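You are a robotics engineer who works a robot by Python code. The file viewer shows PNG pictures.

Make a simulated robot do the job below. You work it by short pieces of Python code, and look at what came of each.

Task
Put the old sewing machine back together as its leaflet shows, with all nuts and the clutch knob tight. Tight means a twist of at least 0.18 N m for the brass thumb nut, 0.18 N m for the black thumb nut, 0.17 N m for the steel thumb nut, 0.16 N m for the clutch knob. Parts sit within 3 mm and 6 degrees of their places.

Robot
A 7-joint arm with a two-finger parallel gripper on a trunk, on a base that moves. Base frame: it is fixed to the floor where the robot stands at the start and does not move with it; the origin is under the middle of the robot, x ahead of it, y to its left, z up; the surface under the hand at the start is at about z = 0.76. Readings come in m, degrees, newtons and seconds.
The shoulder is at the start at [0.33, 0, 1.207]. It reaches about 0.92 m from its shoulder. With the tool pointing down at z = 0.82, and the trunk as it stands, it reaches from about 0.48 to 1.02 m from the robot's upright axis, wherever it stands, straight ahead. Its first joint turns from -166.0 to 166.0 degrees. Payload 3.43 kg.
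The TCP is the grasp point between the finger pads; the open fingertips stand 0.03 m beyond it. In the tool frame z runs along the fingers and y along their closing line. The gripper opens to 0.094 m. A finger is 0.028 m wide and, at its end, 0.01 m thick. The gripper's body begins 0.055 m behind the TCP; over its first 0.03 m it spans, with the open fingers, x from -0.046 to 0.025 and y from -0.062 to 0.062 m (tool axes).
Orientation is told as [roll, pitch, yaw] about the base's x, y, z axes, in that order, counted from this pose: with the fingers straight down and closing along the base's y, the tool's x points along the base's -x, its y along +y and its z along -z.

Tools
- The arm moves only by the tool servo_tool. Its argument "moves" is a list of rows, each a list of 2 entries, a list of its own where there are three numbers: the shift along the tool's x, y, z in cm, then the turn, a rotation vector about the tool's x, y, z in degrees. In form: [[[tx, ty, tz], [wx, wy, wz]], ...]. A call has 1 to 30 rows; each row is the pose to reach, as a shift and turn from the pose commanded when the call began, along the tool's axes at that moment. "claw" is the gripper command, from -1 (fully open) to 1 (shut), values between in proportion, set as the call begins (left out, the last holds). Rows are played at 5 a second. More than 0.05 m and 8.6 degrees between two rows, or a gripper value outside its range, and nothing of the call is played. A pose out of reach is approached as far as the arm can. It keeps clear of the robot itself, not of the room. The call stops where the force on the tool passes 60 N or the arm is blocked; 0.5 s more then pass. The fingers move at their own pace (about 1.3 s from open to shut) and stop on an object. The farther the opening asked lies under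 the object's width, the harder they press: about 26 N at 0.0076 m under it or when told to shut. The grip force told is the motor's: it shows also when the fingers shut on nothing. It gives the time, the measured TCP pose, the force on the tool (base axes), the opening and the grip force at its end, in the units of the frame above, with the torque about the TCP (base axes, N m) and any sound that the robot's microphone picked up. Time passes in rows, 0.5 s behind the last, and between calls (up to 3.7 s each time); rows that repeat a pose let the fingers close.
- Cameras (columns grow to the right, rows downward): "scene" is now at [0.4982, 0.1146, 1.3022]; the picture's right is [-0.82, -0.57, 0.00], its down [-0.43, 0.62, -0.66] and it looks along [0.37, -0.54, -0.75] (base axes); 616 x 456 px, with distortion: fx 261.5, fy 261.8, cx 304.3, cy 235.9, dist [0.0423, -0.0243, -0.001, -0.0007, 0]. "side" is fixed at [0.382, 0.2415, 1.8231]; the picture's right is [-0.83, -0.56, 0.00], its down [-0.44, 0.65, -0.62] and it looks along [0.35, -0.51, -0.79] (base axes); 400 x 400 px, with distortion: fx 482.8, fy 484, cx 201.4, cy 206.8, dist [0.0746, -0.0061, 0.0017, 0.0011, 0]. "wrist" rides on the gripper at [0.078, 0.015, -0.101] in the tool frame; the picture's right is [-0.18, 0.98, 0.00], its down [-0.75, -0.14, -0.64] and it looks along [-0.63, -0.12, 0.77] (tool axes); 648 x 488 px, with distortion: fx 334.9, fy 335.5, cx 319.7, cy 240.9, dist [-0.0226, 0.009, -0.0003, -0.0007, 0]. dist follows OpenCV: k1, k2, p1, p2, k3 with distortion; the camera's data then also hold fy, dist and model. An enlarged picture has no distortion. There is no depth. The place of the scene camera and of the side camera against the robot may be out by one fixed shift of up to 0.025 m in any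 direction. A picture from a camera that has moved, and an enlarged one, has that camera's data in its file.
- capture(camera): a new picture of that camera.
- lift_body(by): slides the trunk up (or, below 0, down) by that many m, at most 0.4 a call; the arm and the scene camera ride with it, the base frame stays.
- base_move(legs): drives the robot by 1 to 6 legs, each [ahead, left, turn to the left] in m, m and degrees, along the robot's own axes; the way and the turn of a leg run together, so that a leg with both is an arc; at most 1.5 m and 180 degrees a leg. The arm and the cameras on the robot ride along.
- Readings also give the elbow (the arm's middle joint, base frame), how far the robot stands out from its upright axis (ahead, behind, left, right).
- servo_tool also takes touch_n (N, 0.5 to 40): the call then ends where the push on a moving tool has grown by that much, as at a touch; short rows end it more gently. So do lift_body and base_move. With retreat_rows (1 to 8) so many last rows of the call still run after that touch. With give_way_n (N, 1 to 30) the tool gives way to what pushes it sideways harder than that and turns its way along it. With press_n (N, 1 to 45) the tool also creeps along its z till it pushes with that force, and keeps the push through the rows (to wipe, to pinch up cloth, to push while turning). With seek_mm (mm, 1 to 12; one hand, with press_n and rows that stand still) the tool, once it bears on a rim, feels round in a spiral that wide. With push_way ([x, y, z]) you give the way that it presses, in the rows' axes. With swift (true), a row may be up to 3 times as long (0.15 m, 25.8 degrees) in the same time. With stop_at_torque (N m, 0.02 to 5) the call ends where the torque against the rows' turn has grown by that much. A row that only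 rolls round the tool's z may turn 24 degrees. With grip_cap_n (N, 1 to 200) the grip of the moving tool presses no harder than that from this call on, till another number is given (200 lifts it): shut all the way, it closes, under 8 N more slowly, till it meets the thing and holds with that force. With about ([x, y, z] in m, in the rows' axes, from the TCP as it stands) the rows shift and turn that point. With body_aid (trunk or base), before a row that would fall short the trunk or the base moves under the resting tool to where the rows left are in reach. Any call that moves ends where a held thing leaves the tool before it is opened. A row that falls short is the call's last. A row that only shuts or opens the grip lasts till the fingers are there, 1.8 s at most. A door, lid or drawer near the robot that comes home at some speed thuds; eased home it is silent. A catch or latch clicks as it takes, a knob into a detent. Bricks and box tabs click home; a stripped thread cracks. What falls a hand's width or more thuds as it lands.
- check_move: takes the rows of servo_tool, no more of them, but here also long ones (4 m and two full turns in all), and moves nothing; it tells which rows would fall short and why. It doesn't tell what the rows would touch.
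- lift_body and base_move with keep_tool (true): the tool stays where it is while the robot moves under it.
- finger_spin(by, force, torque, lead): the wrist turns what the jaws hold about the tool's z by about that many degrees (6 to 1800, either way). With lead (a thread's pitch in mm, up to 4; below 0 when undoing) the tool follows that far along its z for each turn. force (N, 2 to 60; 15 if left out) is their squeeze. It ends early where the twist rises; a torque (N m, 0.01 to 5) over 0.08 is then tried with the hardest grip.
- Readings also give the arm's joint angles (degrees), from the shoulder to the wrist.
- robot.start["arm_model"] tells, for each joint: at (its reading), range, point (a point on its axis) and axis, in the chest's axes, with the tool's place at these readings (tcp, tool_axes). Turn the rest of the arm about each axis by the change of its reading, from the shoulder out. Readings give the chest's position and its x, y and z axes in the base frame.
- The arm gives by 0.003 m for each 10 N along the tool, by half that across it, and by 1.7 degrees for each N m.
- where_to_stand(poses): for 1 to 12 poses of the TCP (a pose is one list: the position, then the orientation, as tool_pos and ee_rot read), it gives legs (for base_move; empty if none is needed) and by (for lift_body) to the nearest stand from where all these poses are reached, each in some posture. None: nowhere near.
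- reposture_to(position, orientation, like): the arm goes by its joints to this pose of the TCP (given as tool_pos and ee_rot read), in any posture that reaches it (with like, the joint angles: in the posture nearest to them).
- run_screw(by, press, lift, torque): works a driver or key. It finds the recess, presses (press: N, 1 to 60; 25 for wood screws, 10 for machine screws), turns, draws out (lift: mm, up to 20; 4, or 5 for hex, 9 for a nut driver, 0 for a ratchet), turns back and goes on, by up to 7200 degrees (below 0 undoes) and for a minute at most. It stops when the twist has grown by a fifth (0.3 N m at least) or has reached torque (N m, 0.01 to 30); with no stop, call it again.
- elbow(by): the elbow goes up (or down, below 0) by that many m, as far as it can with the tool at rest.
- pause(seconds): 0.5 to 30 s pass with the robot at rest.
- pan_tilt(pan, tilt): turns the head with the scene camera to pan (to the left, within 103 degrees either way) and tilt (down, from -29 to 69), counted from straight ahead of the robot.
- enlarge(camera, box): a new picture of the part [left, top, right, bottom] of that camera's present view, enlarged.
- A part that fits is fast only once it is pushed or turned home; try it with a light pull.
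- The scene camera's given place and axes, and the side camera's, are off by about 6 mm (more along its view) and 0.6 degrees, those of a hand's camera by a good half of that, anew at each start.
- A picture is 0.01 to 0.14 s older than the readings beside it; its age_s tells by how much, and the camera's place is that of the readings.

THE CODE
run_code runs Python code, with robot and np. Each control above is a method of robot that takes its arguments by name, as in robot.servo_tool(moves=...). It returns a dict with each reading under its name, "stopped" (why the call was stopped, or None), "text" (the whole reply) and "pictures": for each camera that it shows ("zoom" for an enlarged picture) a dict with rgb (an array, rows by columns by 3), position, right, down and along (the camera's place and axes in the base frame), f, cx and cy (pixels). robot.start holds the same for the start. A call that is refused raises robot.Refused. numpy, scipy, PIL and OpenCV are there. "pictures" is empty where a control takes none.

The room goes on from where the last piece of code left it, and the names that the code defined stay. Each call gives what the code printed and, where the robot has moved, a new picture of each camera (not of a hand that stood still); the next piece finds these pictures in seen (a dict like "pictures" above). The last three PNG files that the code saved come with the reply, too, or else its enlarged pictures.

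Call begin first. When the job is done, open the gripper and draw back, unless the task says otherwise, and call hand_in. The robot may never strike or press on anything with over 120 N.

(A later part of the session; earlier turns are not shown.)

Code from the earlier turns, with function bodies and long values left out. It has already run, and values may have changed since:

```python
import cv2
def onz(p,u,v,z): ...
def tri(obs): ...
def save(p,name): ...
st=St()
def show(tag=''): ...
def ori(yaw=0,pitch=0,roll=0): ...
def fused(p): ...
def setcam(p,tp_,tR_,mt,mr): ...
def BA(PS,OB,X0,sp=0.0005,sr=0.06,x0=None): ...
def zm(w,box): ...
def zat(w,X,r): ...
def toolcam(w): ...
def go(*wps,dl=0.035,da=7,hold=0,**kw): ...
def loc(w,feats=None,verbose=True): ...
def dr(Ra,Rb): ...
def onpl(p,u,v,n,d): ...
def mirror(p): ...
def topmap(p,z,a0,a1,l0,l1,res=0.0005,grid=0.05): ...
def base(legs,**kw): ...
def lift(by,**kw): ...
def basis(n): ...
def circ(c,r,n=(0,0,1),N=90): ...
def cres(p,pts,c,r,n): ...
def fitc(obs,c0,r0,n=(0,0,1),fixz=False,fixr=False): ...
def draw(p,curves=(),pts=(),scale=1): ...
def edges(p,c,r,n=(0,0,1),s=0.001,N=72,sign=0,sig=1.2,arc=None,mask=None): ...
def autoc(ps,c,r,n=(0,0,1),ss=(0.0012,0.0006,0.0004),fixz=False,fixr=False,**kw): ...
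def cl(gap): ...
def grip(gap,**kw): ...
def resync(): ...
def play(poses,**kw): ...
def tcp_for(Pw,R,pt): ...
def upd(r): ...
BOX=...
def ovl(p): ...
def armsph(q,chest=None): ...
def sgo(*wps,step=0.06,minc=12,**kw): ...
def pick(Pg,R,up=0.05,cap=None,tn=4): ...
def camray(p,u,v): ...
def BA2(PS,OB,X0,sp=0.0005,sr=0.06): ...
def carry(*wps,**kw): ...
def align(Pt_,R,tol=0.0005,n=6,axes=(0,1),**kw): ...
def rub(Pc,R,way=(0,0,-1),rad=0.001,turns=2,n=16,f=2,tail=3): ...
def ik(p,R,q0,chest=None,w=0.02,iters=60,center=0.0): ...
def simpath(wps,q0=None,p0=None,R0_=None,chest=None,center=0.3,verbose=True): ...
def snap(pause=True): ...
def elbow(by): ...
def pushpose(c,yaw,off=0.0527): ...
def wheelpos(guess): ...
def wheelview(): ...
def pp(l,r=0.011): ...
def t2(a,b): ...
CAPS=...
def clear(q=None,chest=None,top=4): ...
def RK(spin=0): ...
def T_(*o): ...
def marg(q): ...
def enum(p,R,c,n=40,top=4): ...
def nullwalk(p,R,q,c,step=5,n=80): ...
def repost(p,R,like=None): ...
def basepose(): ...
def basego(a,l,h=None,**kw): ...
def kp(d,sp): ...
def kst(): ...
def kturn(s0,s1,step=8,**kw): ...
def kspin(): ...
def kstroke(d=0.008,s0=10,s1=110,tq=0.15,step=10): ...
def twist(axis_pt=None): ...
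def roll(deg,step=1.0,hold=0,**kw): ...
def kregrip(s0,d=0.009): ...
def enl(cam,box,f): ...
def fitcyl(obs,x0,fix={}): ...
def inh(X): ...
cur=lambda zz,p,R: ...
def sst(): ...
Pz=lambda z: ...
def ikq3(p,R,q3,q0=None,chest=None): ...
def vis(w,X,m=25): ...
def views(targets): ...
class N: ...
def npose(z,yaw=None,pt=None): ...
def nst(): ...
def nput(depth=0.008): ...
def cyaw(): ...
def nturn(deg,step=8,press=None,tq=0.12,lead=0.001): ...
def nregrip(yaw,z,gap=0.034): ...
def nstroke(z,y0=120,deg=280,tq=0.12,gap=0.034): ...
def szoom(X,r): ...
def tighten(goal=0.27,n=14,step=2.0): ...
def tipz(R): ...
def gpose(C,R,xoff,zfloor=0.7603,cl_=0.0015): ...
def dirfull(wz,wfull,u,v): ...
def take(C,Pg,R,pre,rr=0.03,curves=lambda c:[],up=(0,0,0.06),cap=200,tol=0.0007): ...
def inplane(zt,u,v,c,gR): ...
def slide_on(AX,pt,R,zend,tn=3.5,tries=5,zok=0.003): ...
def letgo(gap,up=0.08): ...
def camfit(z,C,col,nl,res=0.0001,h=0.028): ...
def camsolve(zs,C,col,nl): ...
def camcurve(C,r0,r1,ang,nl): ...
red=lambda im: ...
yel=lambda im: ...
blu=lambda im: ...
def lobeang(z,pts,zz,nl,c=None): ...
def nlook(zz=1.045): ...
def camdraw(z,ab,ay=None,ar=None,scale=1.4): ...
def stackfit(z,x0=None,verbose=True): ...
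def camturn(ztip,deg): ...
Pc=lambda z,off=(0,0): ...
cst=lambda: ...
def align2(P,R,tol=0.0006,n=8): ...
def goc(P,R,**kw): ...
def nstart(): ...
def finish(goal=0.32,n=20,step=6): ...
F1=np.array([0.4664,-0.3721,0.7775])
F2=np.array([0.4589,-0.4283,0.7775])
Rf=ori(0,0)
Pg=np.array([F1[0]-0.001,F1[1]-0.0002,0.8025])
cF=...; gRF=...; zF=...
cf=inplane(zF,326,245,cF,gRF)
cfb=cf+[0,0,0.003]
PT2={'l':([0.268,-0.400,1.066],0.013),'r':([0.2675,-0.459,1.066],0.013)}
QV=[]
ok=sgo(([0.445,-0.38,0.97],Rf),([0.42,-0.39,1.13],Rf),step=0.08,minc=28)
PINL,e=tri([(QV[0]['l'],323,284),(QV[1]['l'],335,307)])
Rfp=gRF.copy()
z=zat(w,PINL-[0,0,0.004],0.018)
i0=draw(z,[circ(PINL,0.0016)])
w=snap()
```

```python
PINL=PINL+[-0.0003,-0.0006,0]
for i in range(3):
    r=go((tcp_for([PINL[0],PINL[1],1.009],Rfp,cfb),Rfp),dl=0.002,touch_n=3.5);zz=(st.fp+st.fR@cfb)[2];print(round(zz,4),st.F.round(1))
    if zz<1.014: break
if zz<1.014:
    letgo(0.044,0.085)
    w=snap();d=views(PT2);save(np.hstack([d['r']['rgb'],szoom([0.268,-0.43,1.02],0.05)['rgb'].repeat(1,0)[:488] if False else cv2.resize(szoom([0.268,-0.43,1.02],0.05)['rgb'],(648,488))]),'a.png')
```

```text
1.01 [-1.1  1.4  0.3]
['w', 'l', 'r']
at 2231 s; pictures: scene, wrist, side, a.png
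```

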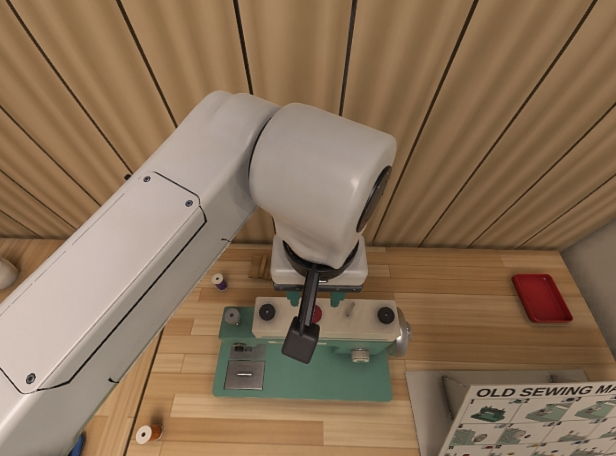

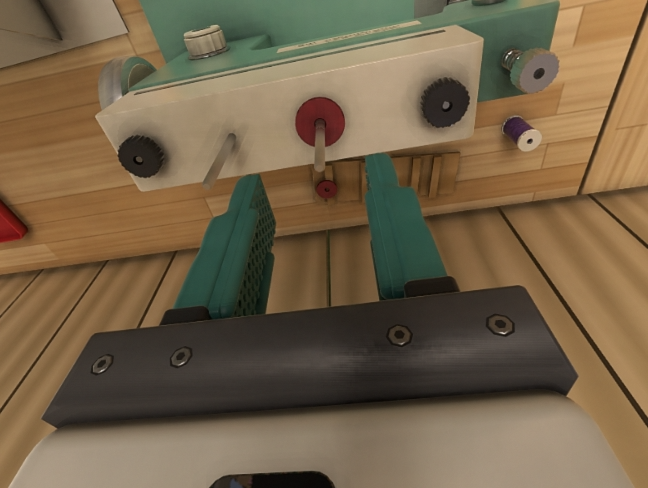

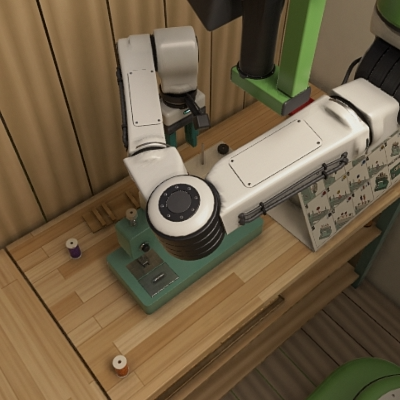

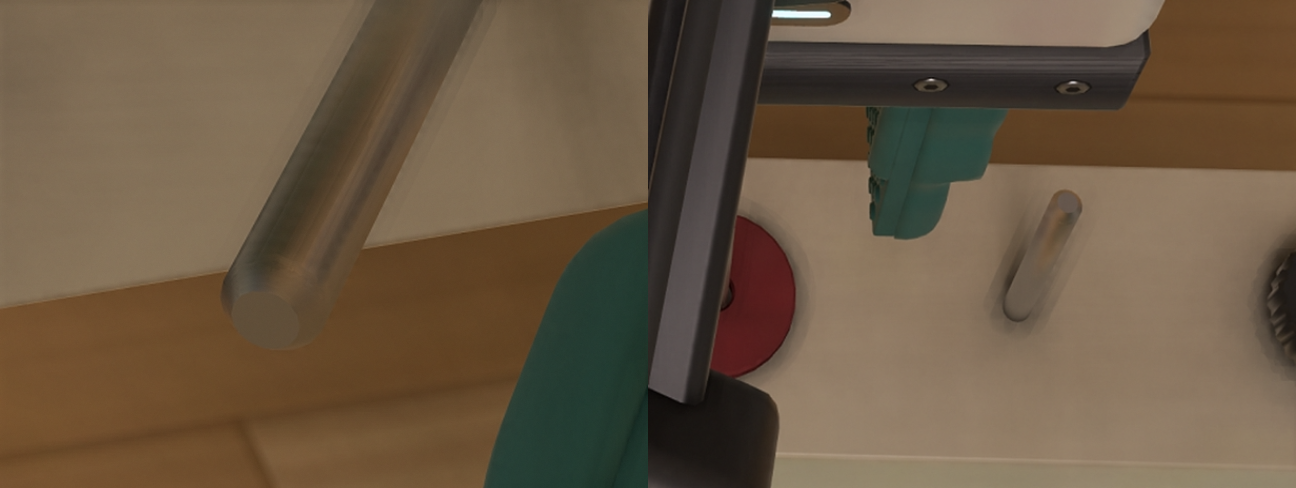

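```python
PINR=onz(d['r'],266,318,1.072);print(PINR,PINL,np.linalg.norm(PINR-PINL))
Pg=np.array([F2[0]-0.001,F2[1]-0.0002,0.8025])
ok=carry(([0.41,-0.41,1.12],ori(-30,0)),minc=28) and sgo(([0.44,-0.42,0.99],ori(-20,0)),minc=28,step=0.07)
if ok:
    elbow(0.05);ok=sgo(([0.455,-0.428,0.88],Rf),minc=28)
if ok and st.q[2]<128: elbow(0.035)
if ok and sgo((Pg+[0,0,0.025],Rf),minc=25):
    cF,gRF,zF=take(F2,Pg,Rf,0.038,rr=0.025,curves=lambda c:[circ(c,0.0036),circ(c,0.016)],up=(-0.002,0,0.06),cap=10,tol=0.0006)
```

```text
[ 0.2682 -0.4611  1.072 ] [ 0.2686 -0.4008  1.0721] 0.06024431358261969
[(('fore', 'wall'), 65), (('wrist', 'wall'), 67), (('body', 'wall'), 98), (('flange', 'wall'), 99)]
[(('fore', 'wall'), 44), (('wrist', 'wall'), 45), (('body', 'wall'), 68), (('flange', 'wall'), 71)]
elbow [ 0.1585 -0.2734  1.2873] [-58.   77.4 103.3  78.3 -79.8 -74.7  -2.4] None [0.5 1.1 1.9]
[(('fore', 'wall'), 32), (('wrist', 'wall'), 33), (('cam', 'cover'), 45), (('body', 'wall'), 48)]
elbow [ 0.1967 -0.323   1.2585] [-48.   73.6 117.5  61.  -87.7 -58.2 -16.8] None [ 2.2  0.4 -0.4]
[(('fore', 'wall'), 36), (('wrist', 'wall'), 36), (('cam', 'arm'), 40), (('body', 'wall'), 47)]
align 3 [ 0.1  0.5 -0.2]
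at [0.3 1.9 0.6] [ 0.3 -0.1  0. ] [(('fore0', 'pinL'), 36), (('cam', 'arm'), 40)]
grip p [ 0.4572 -0.4257  0.804 ] e [ 0.1 -0.1 -0.2] F [ 0.7 -0.6  0.2] M [ 0.01 -0.02  0.04] gap 0.031 grip 10.1 q [-43.0, 64.2, 116.7, 45.4, -88.2, -53.4, -8.3] stop: None 
up p [ 0.4555 -0.4294  0.8736] e [-0.  -0.2 -0.3] F [0.4 0.2 0.2] M [ 0.03 -0.    0.  ] gap 0.031 grip 10.0 q [-48.0, 72.6, 117.5, 60.2, -87.2, -57.8, -16.5] stop: None 
in hand [-0.0016 -0.0025  0.0257]
at 2249 s; pictures: scene, wrist, side, a.png
```

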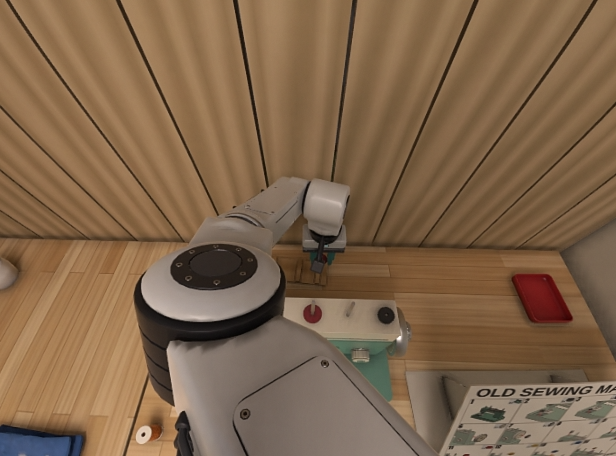

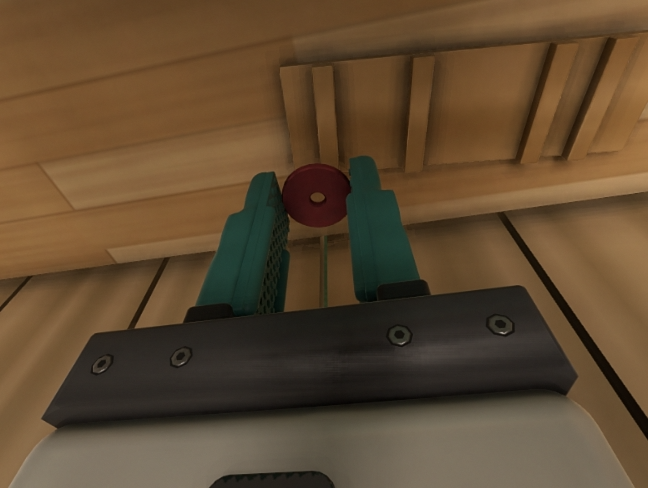

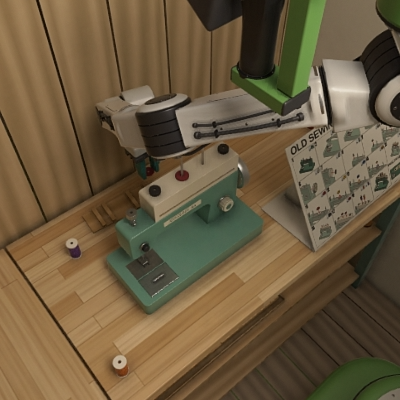

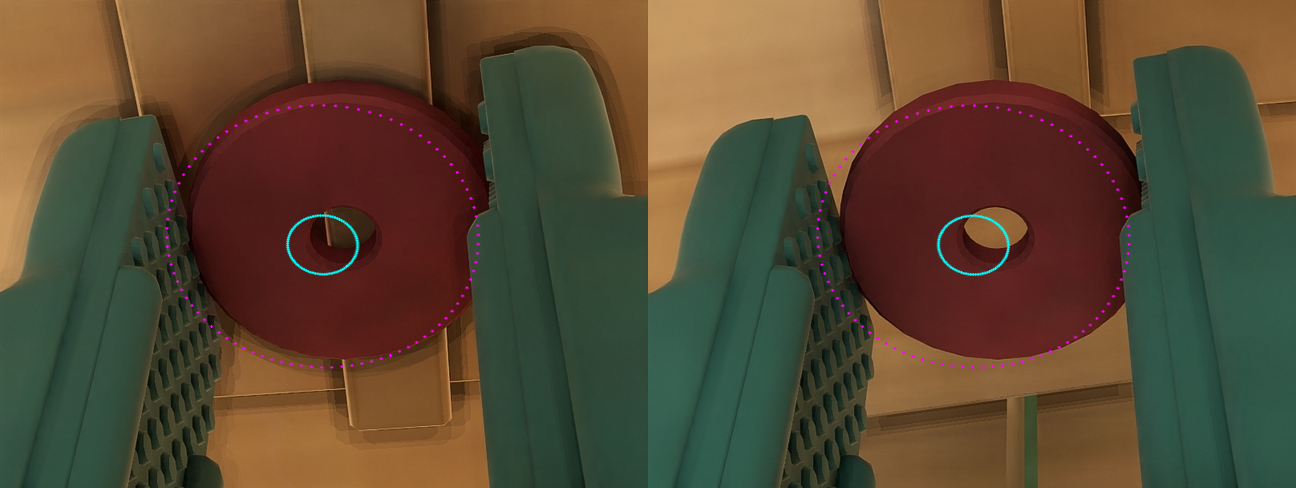

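```python
cf=inplane(zF,347,236,cF,gRF);cfb=cf+[0,0,0.003];print(cfb);Rfp=ori(0,0)
PINR=np.array([0.2682,-0.4604,1.072])
ok=sgo(([0.445,-0.43,0.97],Rf),([0.41,-0.44,1.13],Rf),step=0.08,minc=25)
if ok and carry(([0.285,-0.46,1.14],Rfp),minc=28):
    w=snap();z=zat(w,PINR-[0,0,0.004],0.015);save(draw(z,[circ(PINR,0.0016)]),'a.png')
```

```text
[-0.0009 -0.      0.0287]
[(('fore', 'wall'), 62), (('wrist', 'wall'), 65), (('body', 'wall'), 98), (('flange', 'wall'), 103)]
[(('body', 'pinR'), 123), (('body', 'pinL'), 125), (('flange', 'pinR'), 148), (('flange', 'pinL'), 157)]
at 2256 s; pictures: scene, wrist, side, a.png
```

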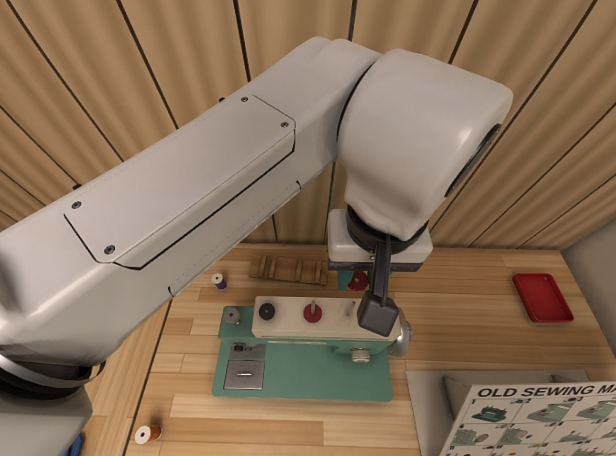

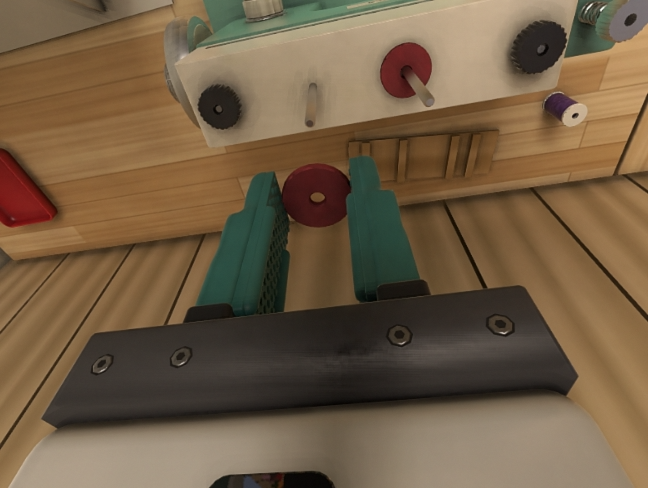

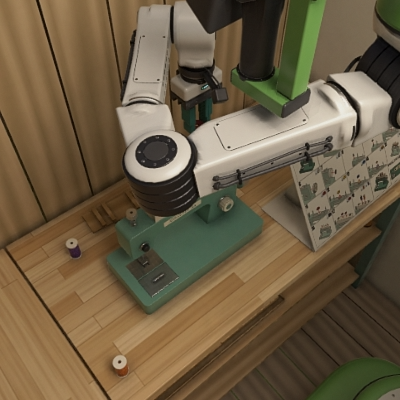

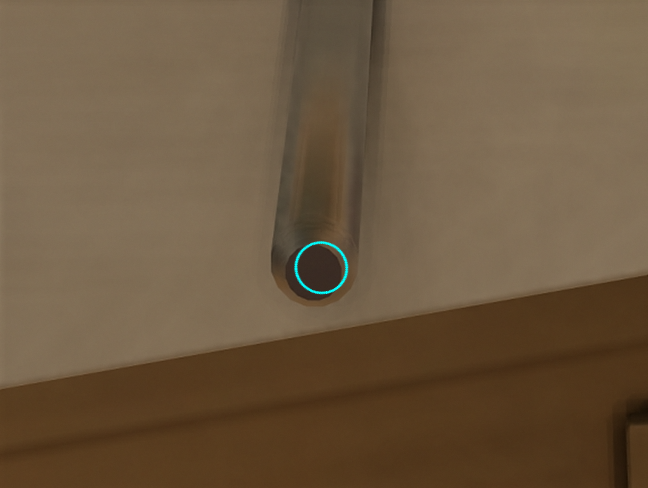

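```python
PINR=0.7*onz(z,313,273,1.072)+0.3*PINR;print(PINR)
go((tcp_for(PINR+[0,0,0.02],Rfp,cfb),Rfp))
S=slide_on(PINR,cfb,Rfp,1.0105,tn=3.5,tries=5);print(clear())
w=snap();i0=zat(w,st.fp+st.fR@cf,0.028)['rgb']
if S[2]<1014:
    letgo(0.044,0.095);w=snap();save(np.hstack([i0,zat(w,[0.268,-0.43,1.015],0.05)['rgb']]),'a.png')
else: save(i0,'a.png')
```

```text
[ 0.2684 -0.4608  1.072 ]
align 1 [ 0.5  0.1 -0.4]
[  -0.1    0.5 1009.7] F [-0.2 -0.1  0.1] M [ 0.01 -0.01  0.  ]
[(('body', 'pinR'), 19), (('body', 'pinL'), 25), (('flange', 'pinR'), 45), (('flange', 'pinL'), 63)]
at 2270 s; pictures: scene, wrist, side, a.png
```

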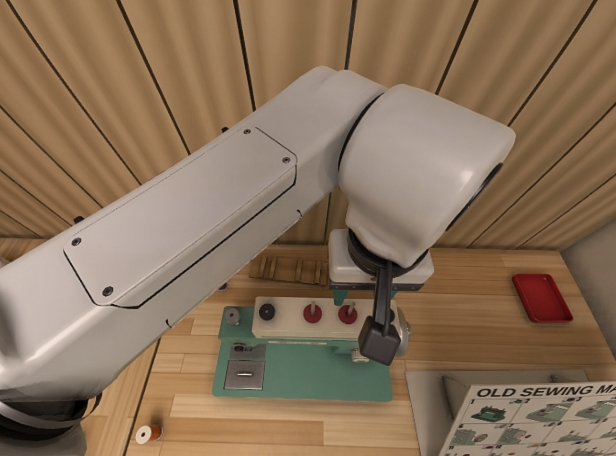

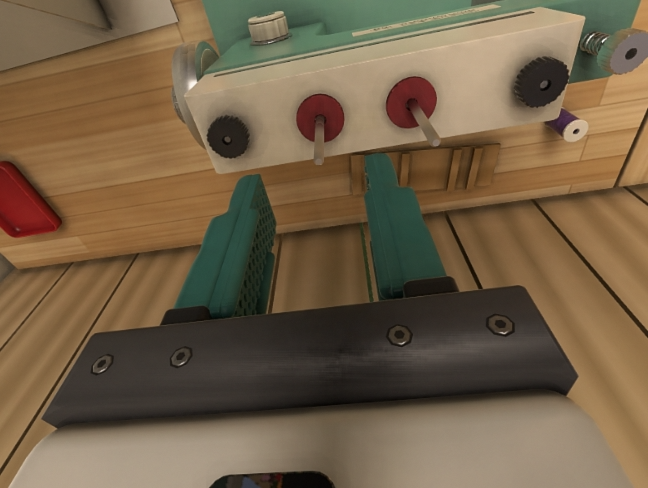

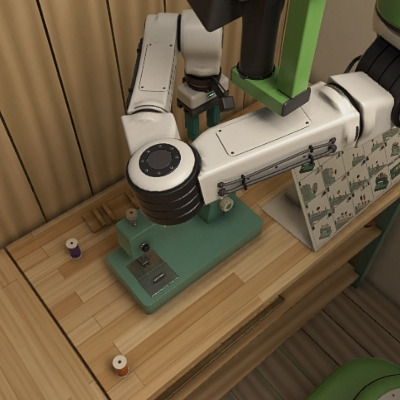

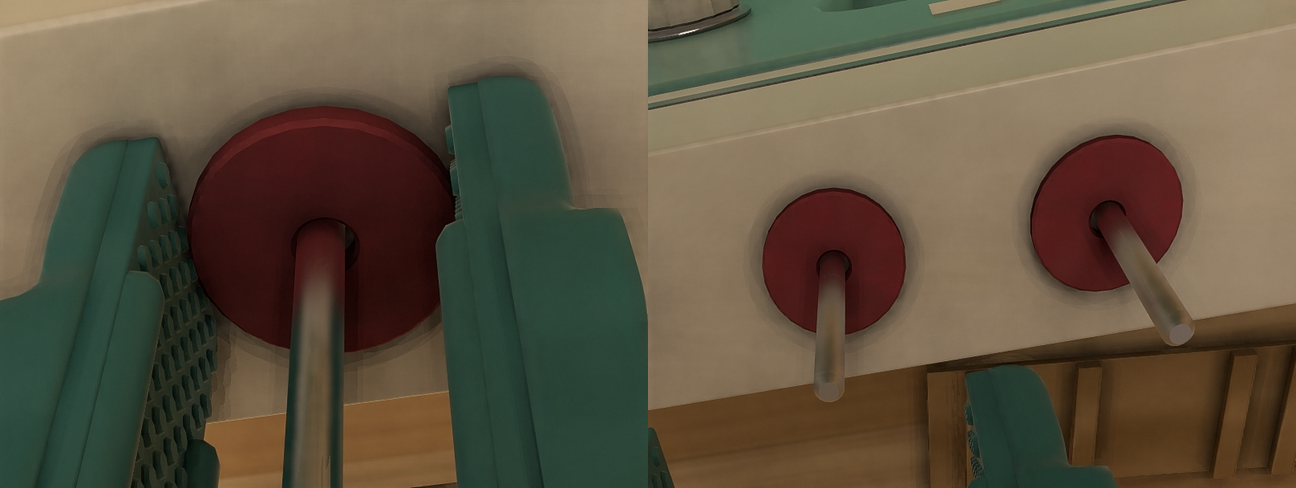

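```python
show()
```

```text
 p [ 0.2682 -0.4615  1.1319] e [-0.1  0.1 -0.1] F [-0.2 -0.7 -0.3] M [ 0.02  0.01 -0.03] gap 0.044 grip 0.0 q [-77.7, 80.5, 91.3, 122.7, -81.4, -94.0, -44.0] stop: None 
at 2270 s; pictures: none, as the robot has not moved
```

```python
print(BOX); print(CAPS)
r=robot.capture(camera='scene'); save(r['pictures']['scene']['rgb'],'s.png')
r=robot.capture(camera='side'); save(r['pictures']['side']['rgb'],'d.png')
```

```text
{'table': ([0.004, -1.12, 0.72], [0.555, -0.02, 0.76]), 'wall': ([0.556, -2, 0], [0.7, 1, 2.5]), 'rwall': ([-2, -1.3, 0], [1, -1.12, 2.5]), 'bed': ([0.153, -0.565, 0.76], [0.33, -0.195, 0.81]), 'arm': ([0.236, -0.548, 0.81], [0.303, -0.225, 0.952]), 'under': ([0.02, -1.1, 0.0], [0.555, -0.02, 0.72]), 'ltable': ([-2, -0.022, 0.7], [0.555, 0.6, 0.76]), 'wheel': ([0.216, -0.578, 0.864], [0.314, -0.554, 0.962]), 'cover': ([0.238, -0.545, 0.95], [0.297, -0.302, 1.009])}
{'prop1': (array([ 0.22, -0.7 ,  0.76]), array([ 0.125, -0.7  ,  0.93 ]), 0.003), 'prop2': (array([ 0.22, -0.96,  0.76]), array([ 0.125, -0.96 ,  0.93 ]), 0.003), 'purple': (array([ 0.4124, -0.156 ,  0.76  ]), array([ 0.4124, -0.156 ,  0.805 ]), 0.016), 'postL': (array([ 0.2682, -0.324 ,  1.    ]), array([ 0.2682, -0.324 ,  1.012 ]), 0.014), 'postR': (array([ 0.2665, -0.5225,  1.    ]), array([ 0.2665, -0.5225,  1.012 ]), 0.014), 'snut': (array([ 0.2686, -0.2595,  0.95  ]), array([ 0.2686, -0.2595,  0.985 ]), 0.013), 'orange': (array([ 0.085, -0.076,  0.76 ]), array([ 0.085, -0.076,  0.805]), 0.016), 'pinL': (array([ 0.2679, -0.4   ,  1.    ]), array([ 0.2679, -0.4   ,  1.069 ]), 0.003), 'pinR': (array([ 0.2675, -0.459 ,  1.    ]), array([ 0.2675, -0.459 ,  1.069 ]), 0.003)}
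at 2270 s; pictures: s.png, d.png
```

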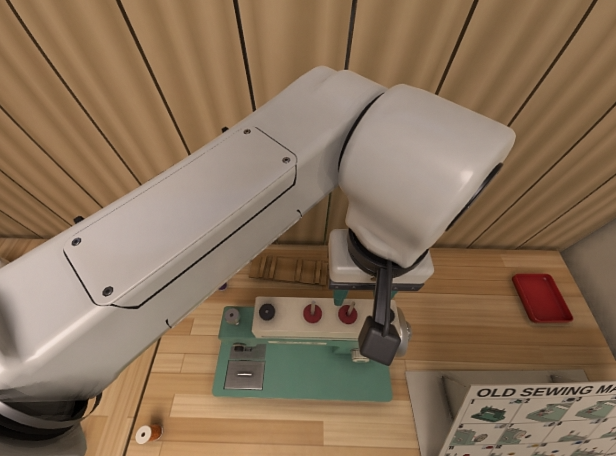

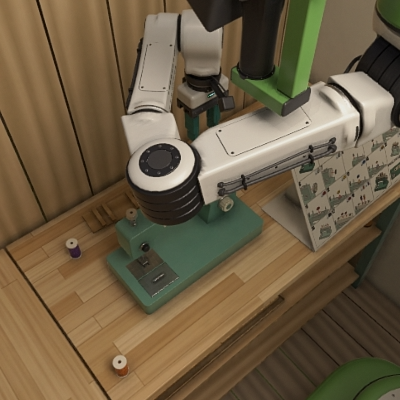

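```python
st.filt=True
ok=carry((np.array([0.255,-0.461,1.17]),ori(0,0)))
show()
if ok:
    basego(-0.40,-0.44)
    show();print(clear())
    PUR=np.array([0.4127,-0.1562])
    simpath([(np.array([0.33,-0.2,1.12]),ori(0,0)),(np.array([0.40,-0.156,1.02]),ori(0,0)),(np.array([0.4127,-0.1562,0.90]),ori(0,0)),(np.array([0.4127,-0.1562,0.81]),ori(0,0))])
```

```text
[(('body', 'pinR'), 152), (('body', 'pinL'), 154), (('flange', 'pinR'), 178), (('flange', 'pinL'), 186)]
 p [ 0.2548 -0.4624  1.1692] e [-0.1  0.  -0.1] F [ 0.4 -0.6  1. ] M [-0.01 -0.02 -0.03] gap 0.044 grip 0.0 q [-78.4, 82.5, 85.8, 125.2, -86.3, -97.7, -45.5] stop: None 
chest [-0.0701 -0.4361  1.3781] [0.1675, -0.2144, -14.2] None
axis (array([-0.3988, -0.4395]), 0.9000000000000004)
 p [ 0.2457 -0.3334  1.1685] e [0.  0.1 0.1] F [-0.4 -0.4 -1.1] M [ 0.04 -0.06  0.03] gap 0.044 grip 0.1 q [-78.4, 82.4, 85.8, 125.1, -86.3, -97.7, -45.5] stop: None 
[(('body', 'pinL'), 155), (('body', 'pinR'), 173), (('flange', 'pinL'), 188), (('body', 'postL'), 196)]
[ 0.33 -0.2   1.12] [-80.  88.  96.  98. -87. -84. -17.] err 0.0 [(('fore', 'wall'), 157), (('wrist', 'wall'), 158), (('body', 'wall'), 176)]
[ 0.4   -0.156  1.02 ] [-70.  78.  99.  73. -81. -78.  -4.] err 0.0 [(('wrist', 'wall'), 104), (('fore', 'wall'), 105), (('body', 'wall'), 106)]
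[ 0.413 -0.156  0.9  ] [-65.  66.  98.  57. -73. -71.   3.] err 0.0 [(('cam', 'arm'), 78), (('body', 'arm'), 89), (('cam', 'snut'), 92)]
[ 0.413 -0.156  0.81 ] [-57.  57.  92.  39. -69. -64.  13.] err 0.0 [(('body', 'purple'), 43), (('cam', 'arm'), 57), (('flange', 'purple'), 69)]
at 2273 s; pictures: scene, wrist, side
```

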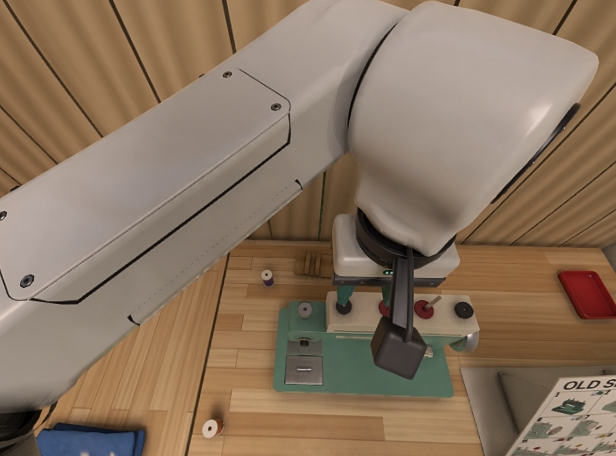

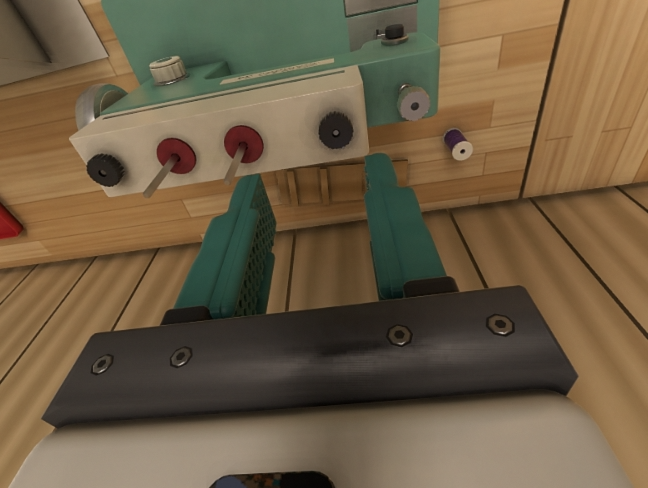

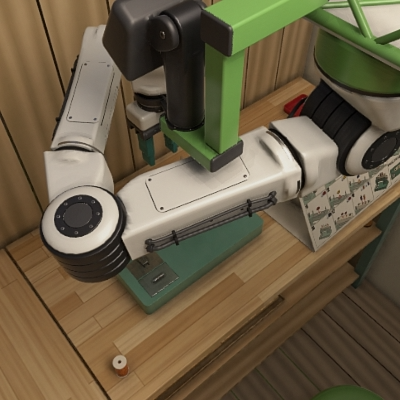

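```python
R=ori(0,0)
ok=carry((np.array([0.33,-0.18,1.14]),R))
lift(-0.03)
ok=carry((np.array([0.40,-0.14,1.0]),R),(np.array([0.445,-0.15,0.90]),R))
PT=np.array([0.4127,-0.1562,0.813])
v1=views({'p':(PT-[0,0,0.02],0.045)})
ok=carry((np.array([0.385,-0.125,0.875]),R))
v2=views({'p':(PT-[0,0,0.02],0.045)})
cv_=[circ(PT,0.0144),circ(PT,0.0032),circ([*PT[:2],0.7603],0.0144)]
save(draw(v1['p'],cv_),'a.png');save(draw(v2['p'],cv_),'b.png')
show()
```

```text
[(('fore', 'wall'), 161), (('wrist', 'wall'), 162), (('body', 'wall'), 176), (('flange', 'wall'), 181)]
chest [-0.069  -0.435   1.3504] None
[(('body', 'wall'), 58), (('wrist', 'wall'), 60), (('flange', 'wall'), 63), (('fore', 'wall'), 72)]
['w', 'p']
[(('body', 'arm'), 75), (('cam', 'arm'), 88), (('flange', 'arm'), 91), (('cam', 'snut'), 106)]
['w', 'p']
 p [ 0.3891 -0.1287  0.8764] e [ 0.2 -0.2 -0. ] F [-0.7  0.2  0. ] M [0.02 0.01 0.01] gap 0.044 grip 0.0 q [-70.1, 64.6, 95.4, 60.8, -69.5, -73.3, 5.9] stop: None
at 2281 s; pictures: scene, wrist, side, a.png, b.png
```

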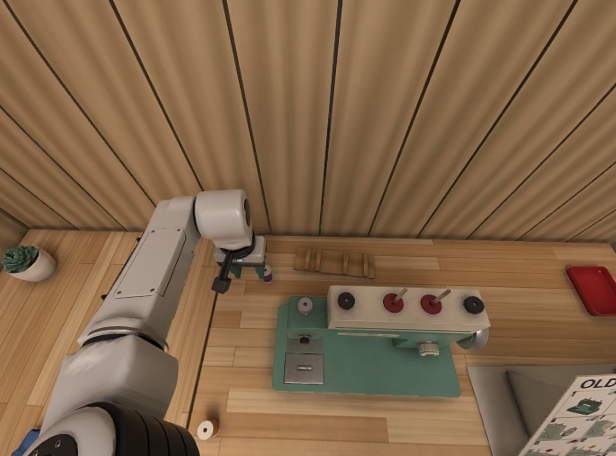

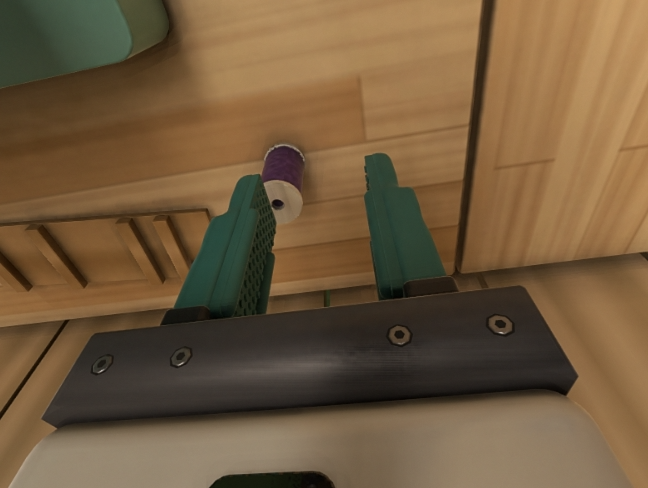

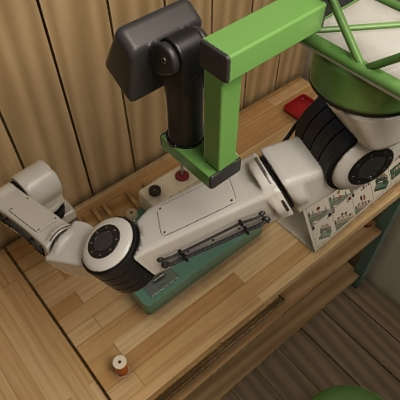

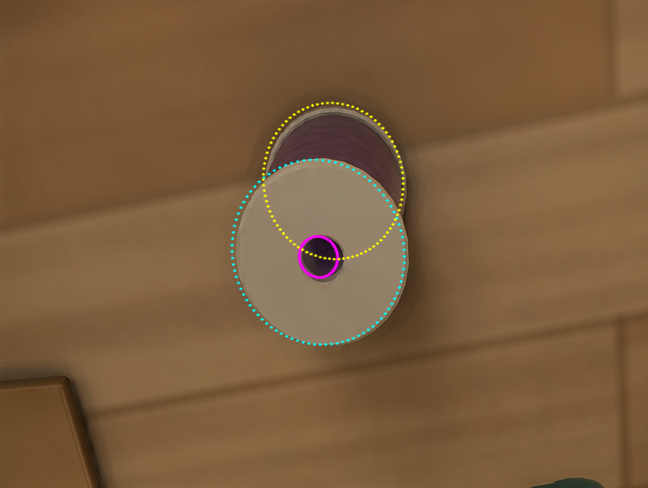

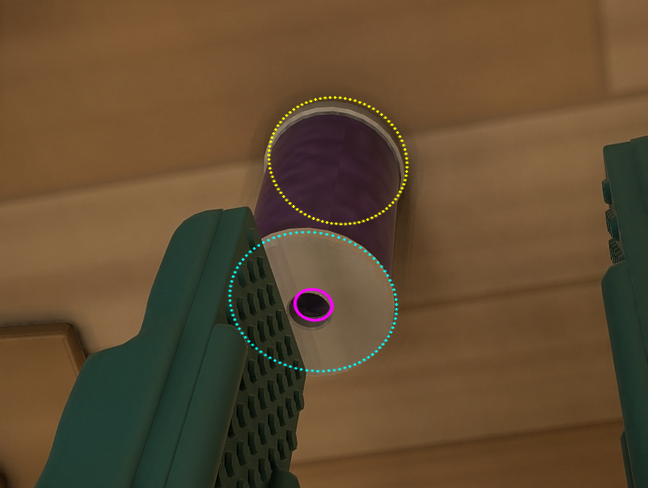

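```python
print(tri([(v1['p'],322,258),(v2['p'],311,309)]))
obs=[(v1['p'],[(235,250),(320,158),(409,255),(325,346),(262,183),(385,188),(260,318),(385,322)],0),
     (v2['p'],[(305,228),(396,305),(330,375),(365,246),(378,354),(270,236)],0),
     (v1['p'],[(333,108),(290,123),(380,127),(400,160)],1),
     (v2['p'],[(335,107),(290,121),(380,123),(400,152)],1)]
x,e=fitcyl(obs,[0.4127,-0.156,0.0144,0.813,0.7605],fix={4:1});print(x,e)
x,e=fitcyl(obs,[0.4127,-0.156,0.0144,0.813,0.7605]);print(x,e)
grip(0.06)
ok=carry((np.array([0.405,-0.156,0.865]),R))
v3=views({'p':(PT-[0,0,0.02],0.04)})
cv_=[circ([x[0],x[1],x[3]],x[2]),circ([x[0],x[1],x[3]],0.0035),circ([x[0],x[1],0.7603],x[2])]
save(draw(v3['p'],cv_),'a.png')
```

```text
(array([ 0.4123, -0.1557,  0.8153]), [0.5, 0.5])
[ 0.4142 -0.1563  0.0148  0.8105  0.7605] 0.6190719113746146
[ 0.4131 -0.1559  0.0148  0.8126  0.7657] 0.3508465149186963
[(('cam', 'arm'), 60), (('body', 'arm'), 79), (('flange', 'arm'), 84), (('cam', 'snut'), 85)]
['w', 'p']
at 2283 s; pictures: scene, wrist, side, a.png
```

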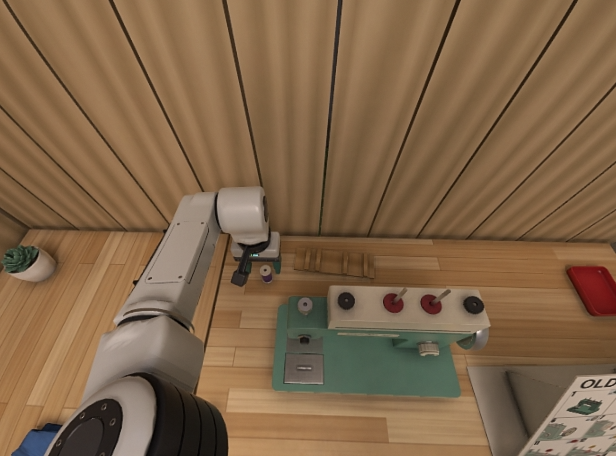

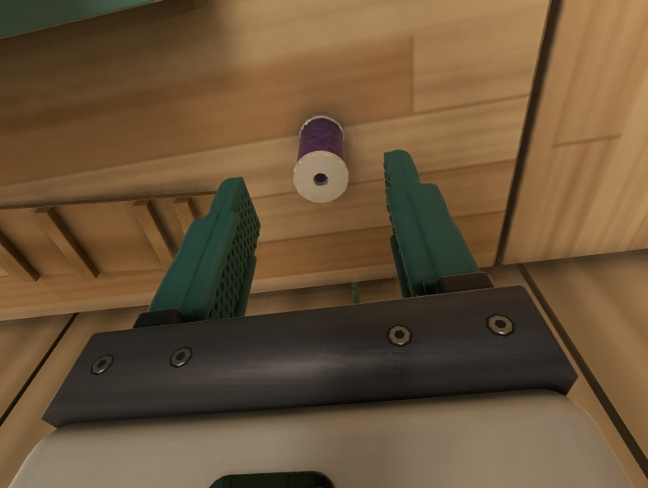

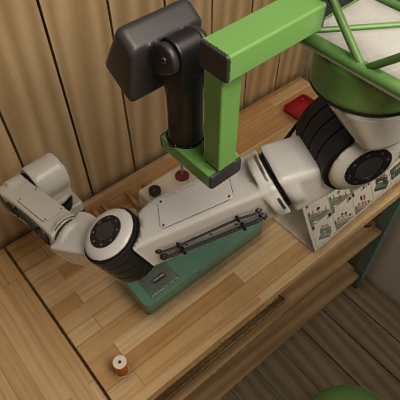

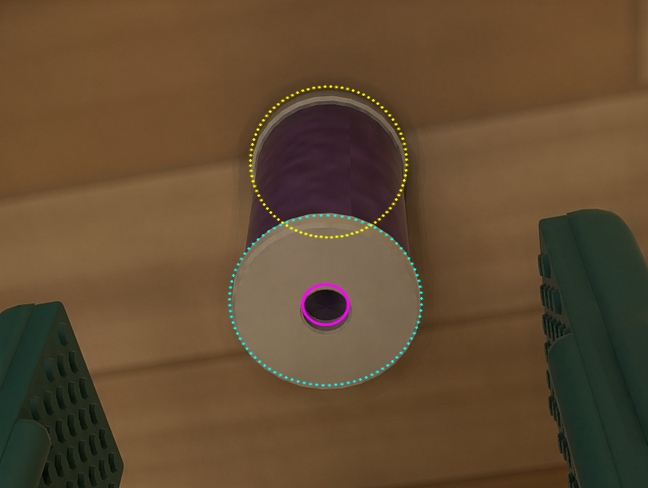

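```python
print(tri([(v1['p'],322,258),(v2['p'],311,309),(v3['p'],325,311)]))
for vv,uv in ((v1,(322,258)),(v2,(311,309)),(v3,(325,311))):
    print([onz(vv['p'],*uv,z).round(4) for z in (0.810,0.813,0.816)])
obs=[(v1['p'],[(235,250),(320,164),(409,255),(325,346),(260,318),(385,322)],0),
     (v2['p'],[(396,305),(330,375),(378,354)],0),
     (v3['p'],[(325,227),(230,305),(421,305),(325,389),(260,365),(392,364)],0),
     (v1['p'],[(333,108),(290,123),(380,127),(400,160)],1),
     (v2['p'],[(335,107),(290,121),(380,123),(400,152)],1),
     (v3['p'],[(328,96),(275,114),(385,116),(253,160),(406,160)],1)]
x,e=fitcyl(obs,[0.4127,-0.156,0.0144,0.813,0.7605],fix={4:1});print(x,e)
x2,e=fitcyl(obs,[0.4127,-0.156,0.0144,0.813,0.7605]);print(x2,e)
save(cv2.resize(v3['p']['rgb'].astype(np.uint8)[60:420,180:480],None,fx=2.5,fy=2.5,interpolation=cv2.INTER_CUBIC),'a.png')
```

```text
(array([ 0.4122, -0.1557,  0.8157]), [0.4, 0.5, 0.2])
[array([ 0.4138, -0.1559,  0.81  ]), array([ 0.413 , -0.1556,  0.813 ]), array([ 0.4123, -0.1552,  0.816 ])]
[array([ 0.4155, -0.1576,  0.81  ]), array([ 0.4136, -0.1568,  0.813 ]), array([ 0.4117, -0.156 ,  0.816 ])]
[array([ 0.4157, -0.1564,  0.81  ]), array([ 0.414, -0.156,  0.813]), array([ 0.4123, -0.1557,  0.816 ])]
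[ 0.4138 -0.156   0.0143  0.8132  0.7605] 0.4480213847028632
[ 0.4127 -0.1557  0.0142  0.8151  0.7646] 0.2667287528676463
at 2283 s; pictures: a.png
```

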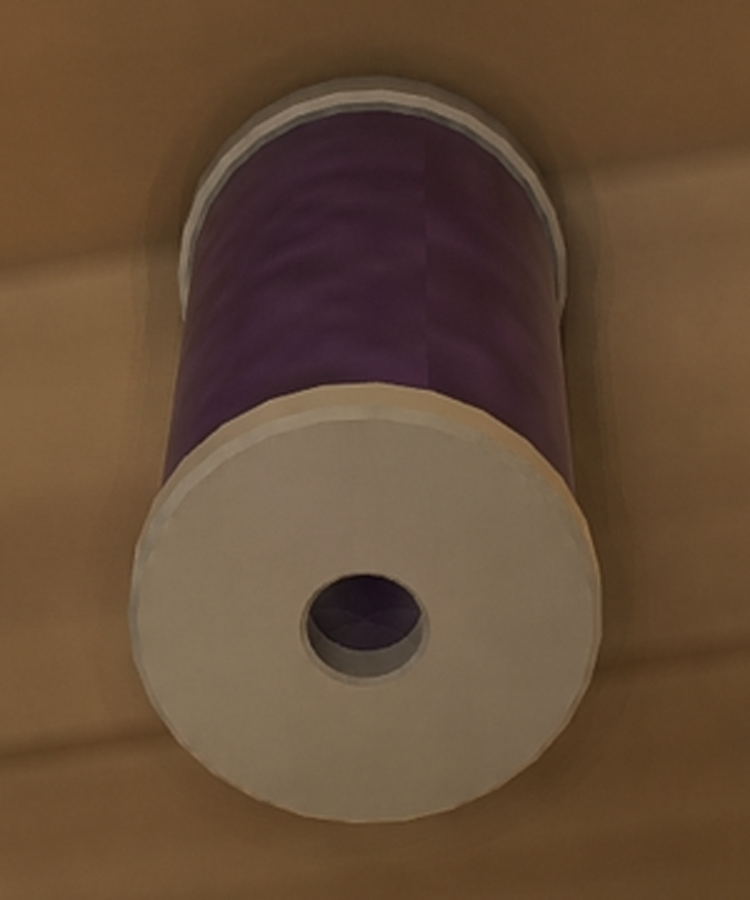

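```python
CAPS.pop('purple',None)
C=np.array([0.4127,-0.1557,0.8151])
R=ori(0,0)
Pg=np.array([C[0],C[1]-0.0002,0.7603+0.0035+0.03])
grip(0.044)
st.filt=True
go((Pg+[0,0,0.065],R),dl=0.01);align(Pg+[0,0,0.06],R,tol=0.001)
cv_=lambda c:[circ(c,0.0143),circ(c,0.0035),circ(c-[0,0,0.0548],0.0143)]
cS,gR,zt=take(C,Pg,R,0.034,rr=0.04,curves=cv_,up=(0,0,0.06),cap=14)
```

```text
align 1 [ 0.7 -0.4  0.3]
align 2 [ 0.5 -0.1  0.2]
at [-0.1 -0.3  0.2] [ 0.9 -0.6 -0.8] [(('cam', 'arm'), 56), (('body', 'bed'), 77)]
grip p [ 0.4131 -0.1562  0.7938] e [-0.1 -0.1  0.2] F [ 1.1 -0.2 -0.8] M [-0.    0.01 -0.02] gap 0.0283 grip 12.1 q [-59.6, 57.8, 93.1, 43.9, -68.4, -65.4, 10.8] stop: None 
up p [ 0.4119 -0.1549  0.8678] e [-0.1 -0.1  0.2] F [0.6 0.6 0.5] M [ 0.01 -0.01 -0.03] gap 0.0283 grip 12.7 q [-65.2, 63.6, 94.1, 57.6, -69.2, -72.9, 4.2] stop: None 
in hand [-0.0002  0.0004 -0.0207]
at 2296 s; pictures: scene, wrist, side, a.png
```

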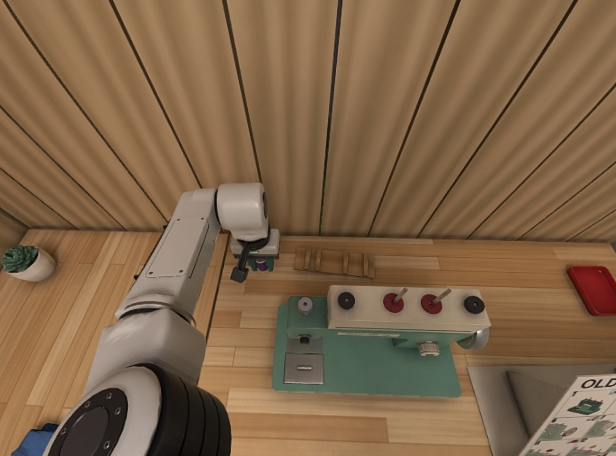

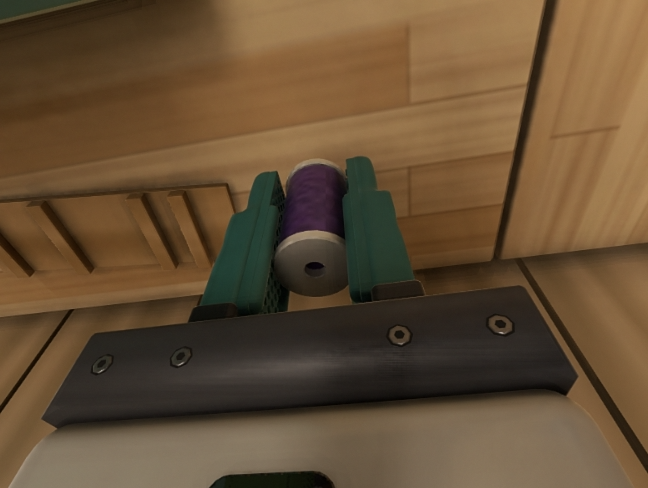

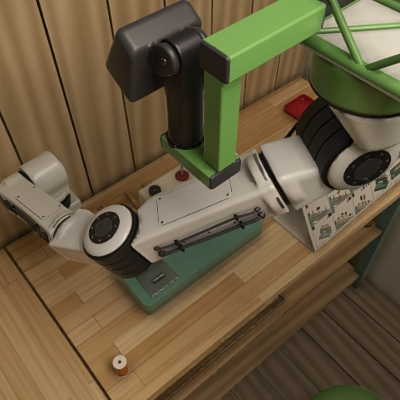

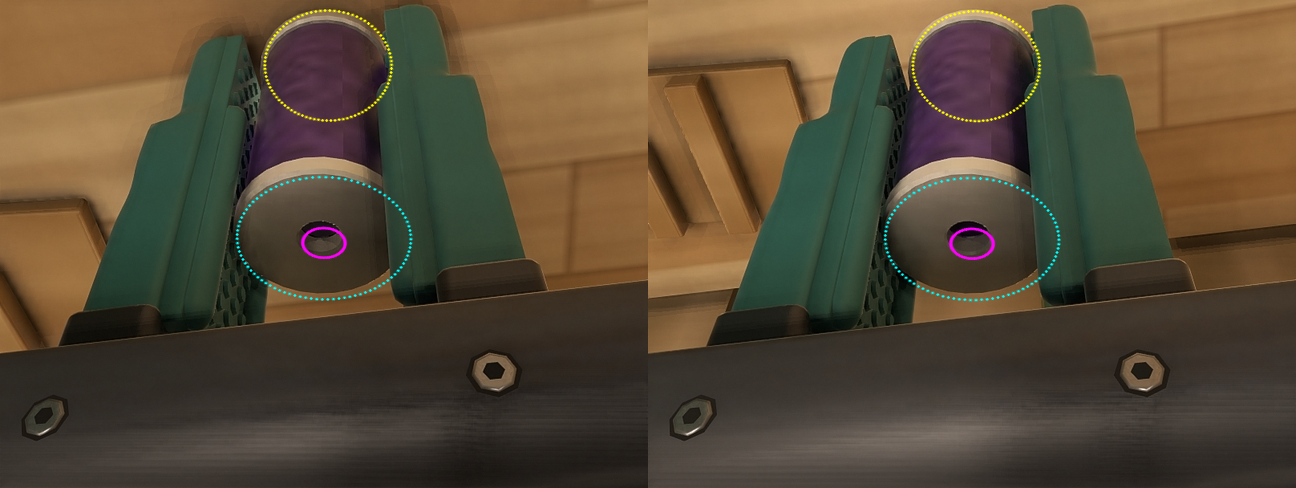

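```python
ptS=np.array([0.0,0.0,0.0341])
R=ori(0,0)
ok=carry((np.array([0.40,-0.155,1.0]),R),(np.array([0.36,-0.2,1.15]),R))
if ok:
    lift(0.035)
    ok=carry((np.array([0.31,-0.37,1.135]),R))
    u1=views({'L':(PINL-[0,0,0.02],0.04),'R':(PINR-[0,0,0.02],0.04)})
    ok=carry((np.array([0.295,-0.44,1.135]),R))
    u2=views({'L':(PINL-[0,0,0.02],0.04),'R':(PINR-[0,0,0.02],0.04)})
    cp_=lambda P:[circ(P,0.0025),circ([P[0],P[1],1.012],0.016)]
    save(np.hstack([draw(u1['L'],cp_(PINL)),draw(u2['L'],cp_(PINL))]),'a.png')
show()
```

```text
[(('fore', 'wall'), 129), (('wrist', 'wall'), 130), (('body', 'wall'), 145), (('flange', 'wall'), 150)]
chest [-0.0693 -0.4353  1.3815] None
[(('body', 'pinL'), 124), (('body', 'pinR'), 133), (('fore', 'wall'), 144), (('wrist', 'wall'), 149)]
['w', 'L', 'R']
[(('body', 'pinL'), 120), (('body', 'pinR'), 121), (('flange', 'pinR'), 147), (('fore', 'wall'), 148)]
['w', 'L', 'R']
 p [ 0.2941 -0.4389  1.1358] e [-0.3  0.2  0. ] F [-1.3 -0.   0.1] M [-0.03  0.    0.01] gap 0.0281 grip 13.7 q [-58.2, 76.1, 87.5, 118.8, -79.2, -98.6, -58.7] stop: None
at 2305 s; pictures: scene, wrist, side, a.png
```

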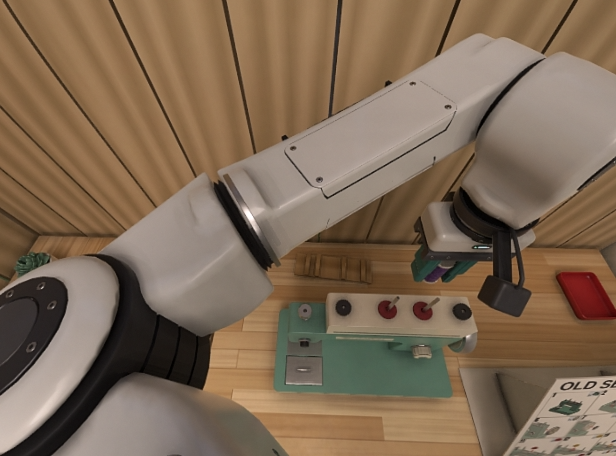

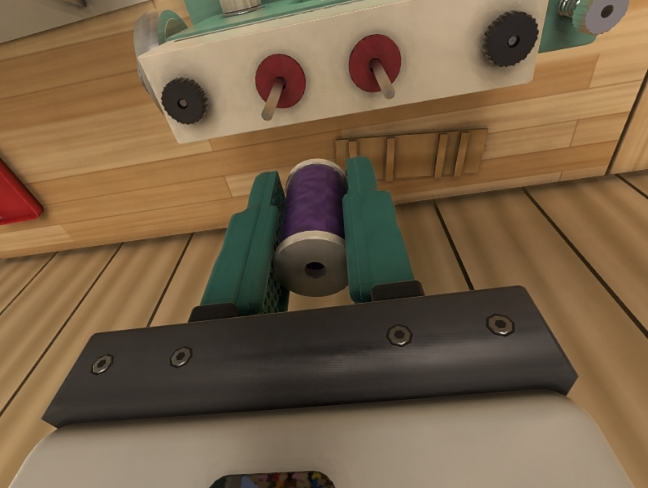

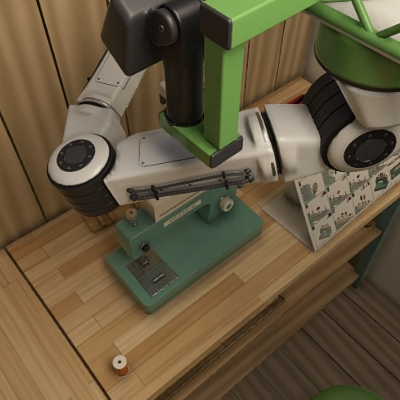

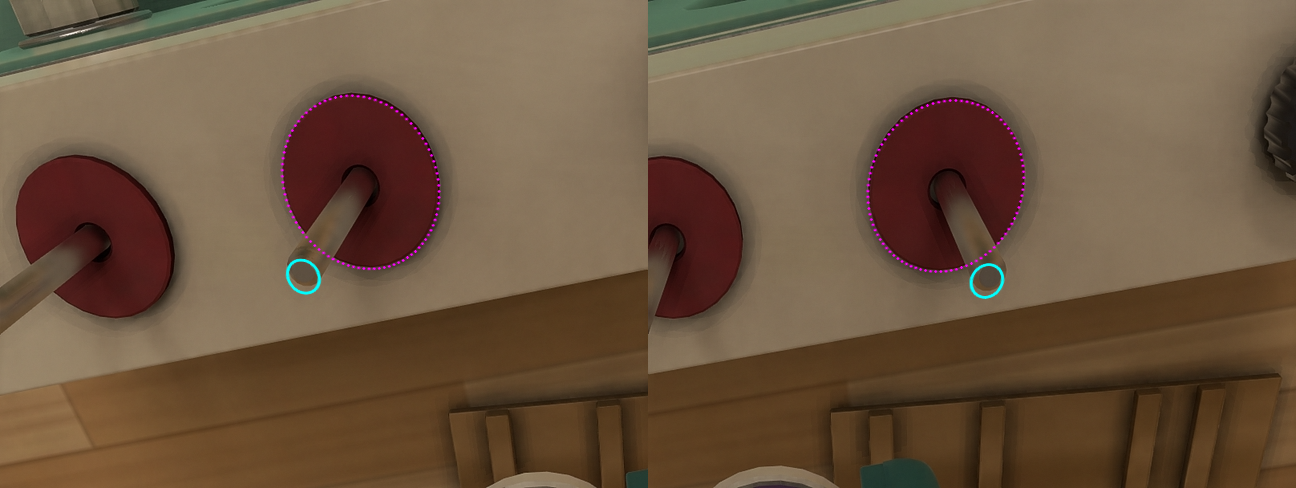

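```python
PL=np.array([0.2684,-0.4006,1.072])
ok=carry((tcp_for(PL+[0,0,0.025],R,ptS),R))
S=slide_on(PL,ptS,R,1.012,tn=3.5,tries=4)
show()
w=snap();save(zat(w,st.fp+st.fR@ptS,0.05)['rgb'],'a.png')
save(szoom(np.array([0.268,-0.41,1.04]),0.06)['rgb'],'b.png')
```

```text
[(('body', 'pinL'), 114), (('body', 'pinR'), 116), (('flange', 'pinL'), 140), (('flange', 'pinR'), 149)]
align 1 [-0.4 -0.2 -0.4]
[   0.1    1.1 1010.8] F [ 0.3 -0.   0.9] M [-0.04 -0.01 -0.01]
 p [ 0.2685 -0.4001  1.0437] e [0.1 0.  0.1] F [ 0.3 -0.   0.9] M [-0.04 -0.01 -0.01] gap 0.0281 grip 12.7 q [-68.5, 70.2, 99.1, 119.9, -68.4, -92.4, -51.6] stop: None
at 2315 s; pictures: scene, wrist, side, a.png, b.png
```

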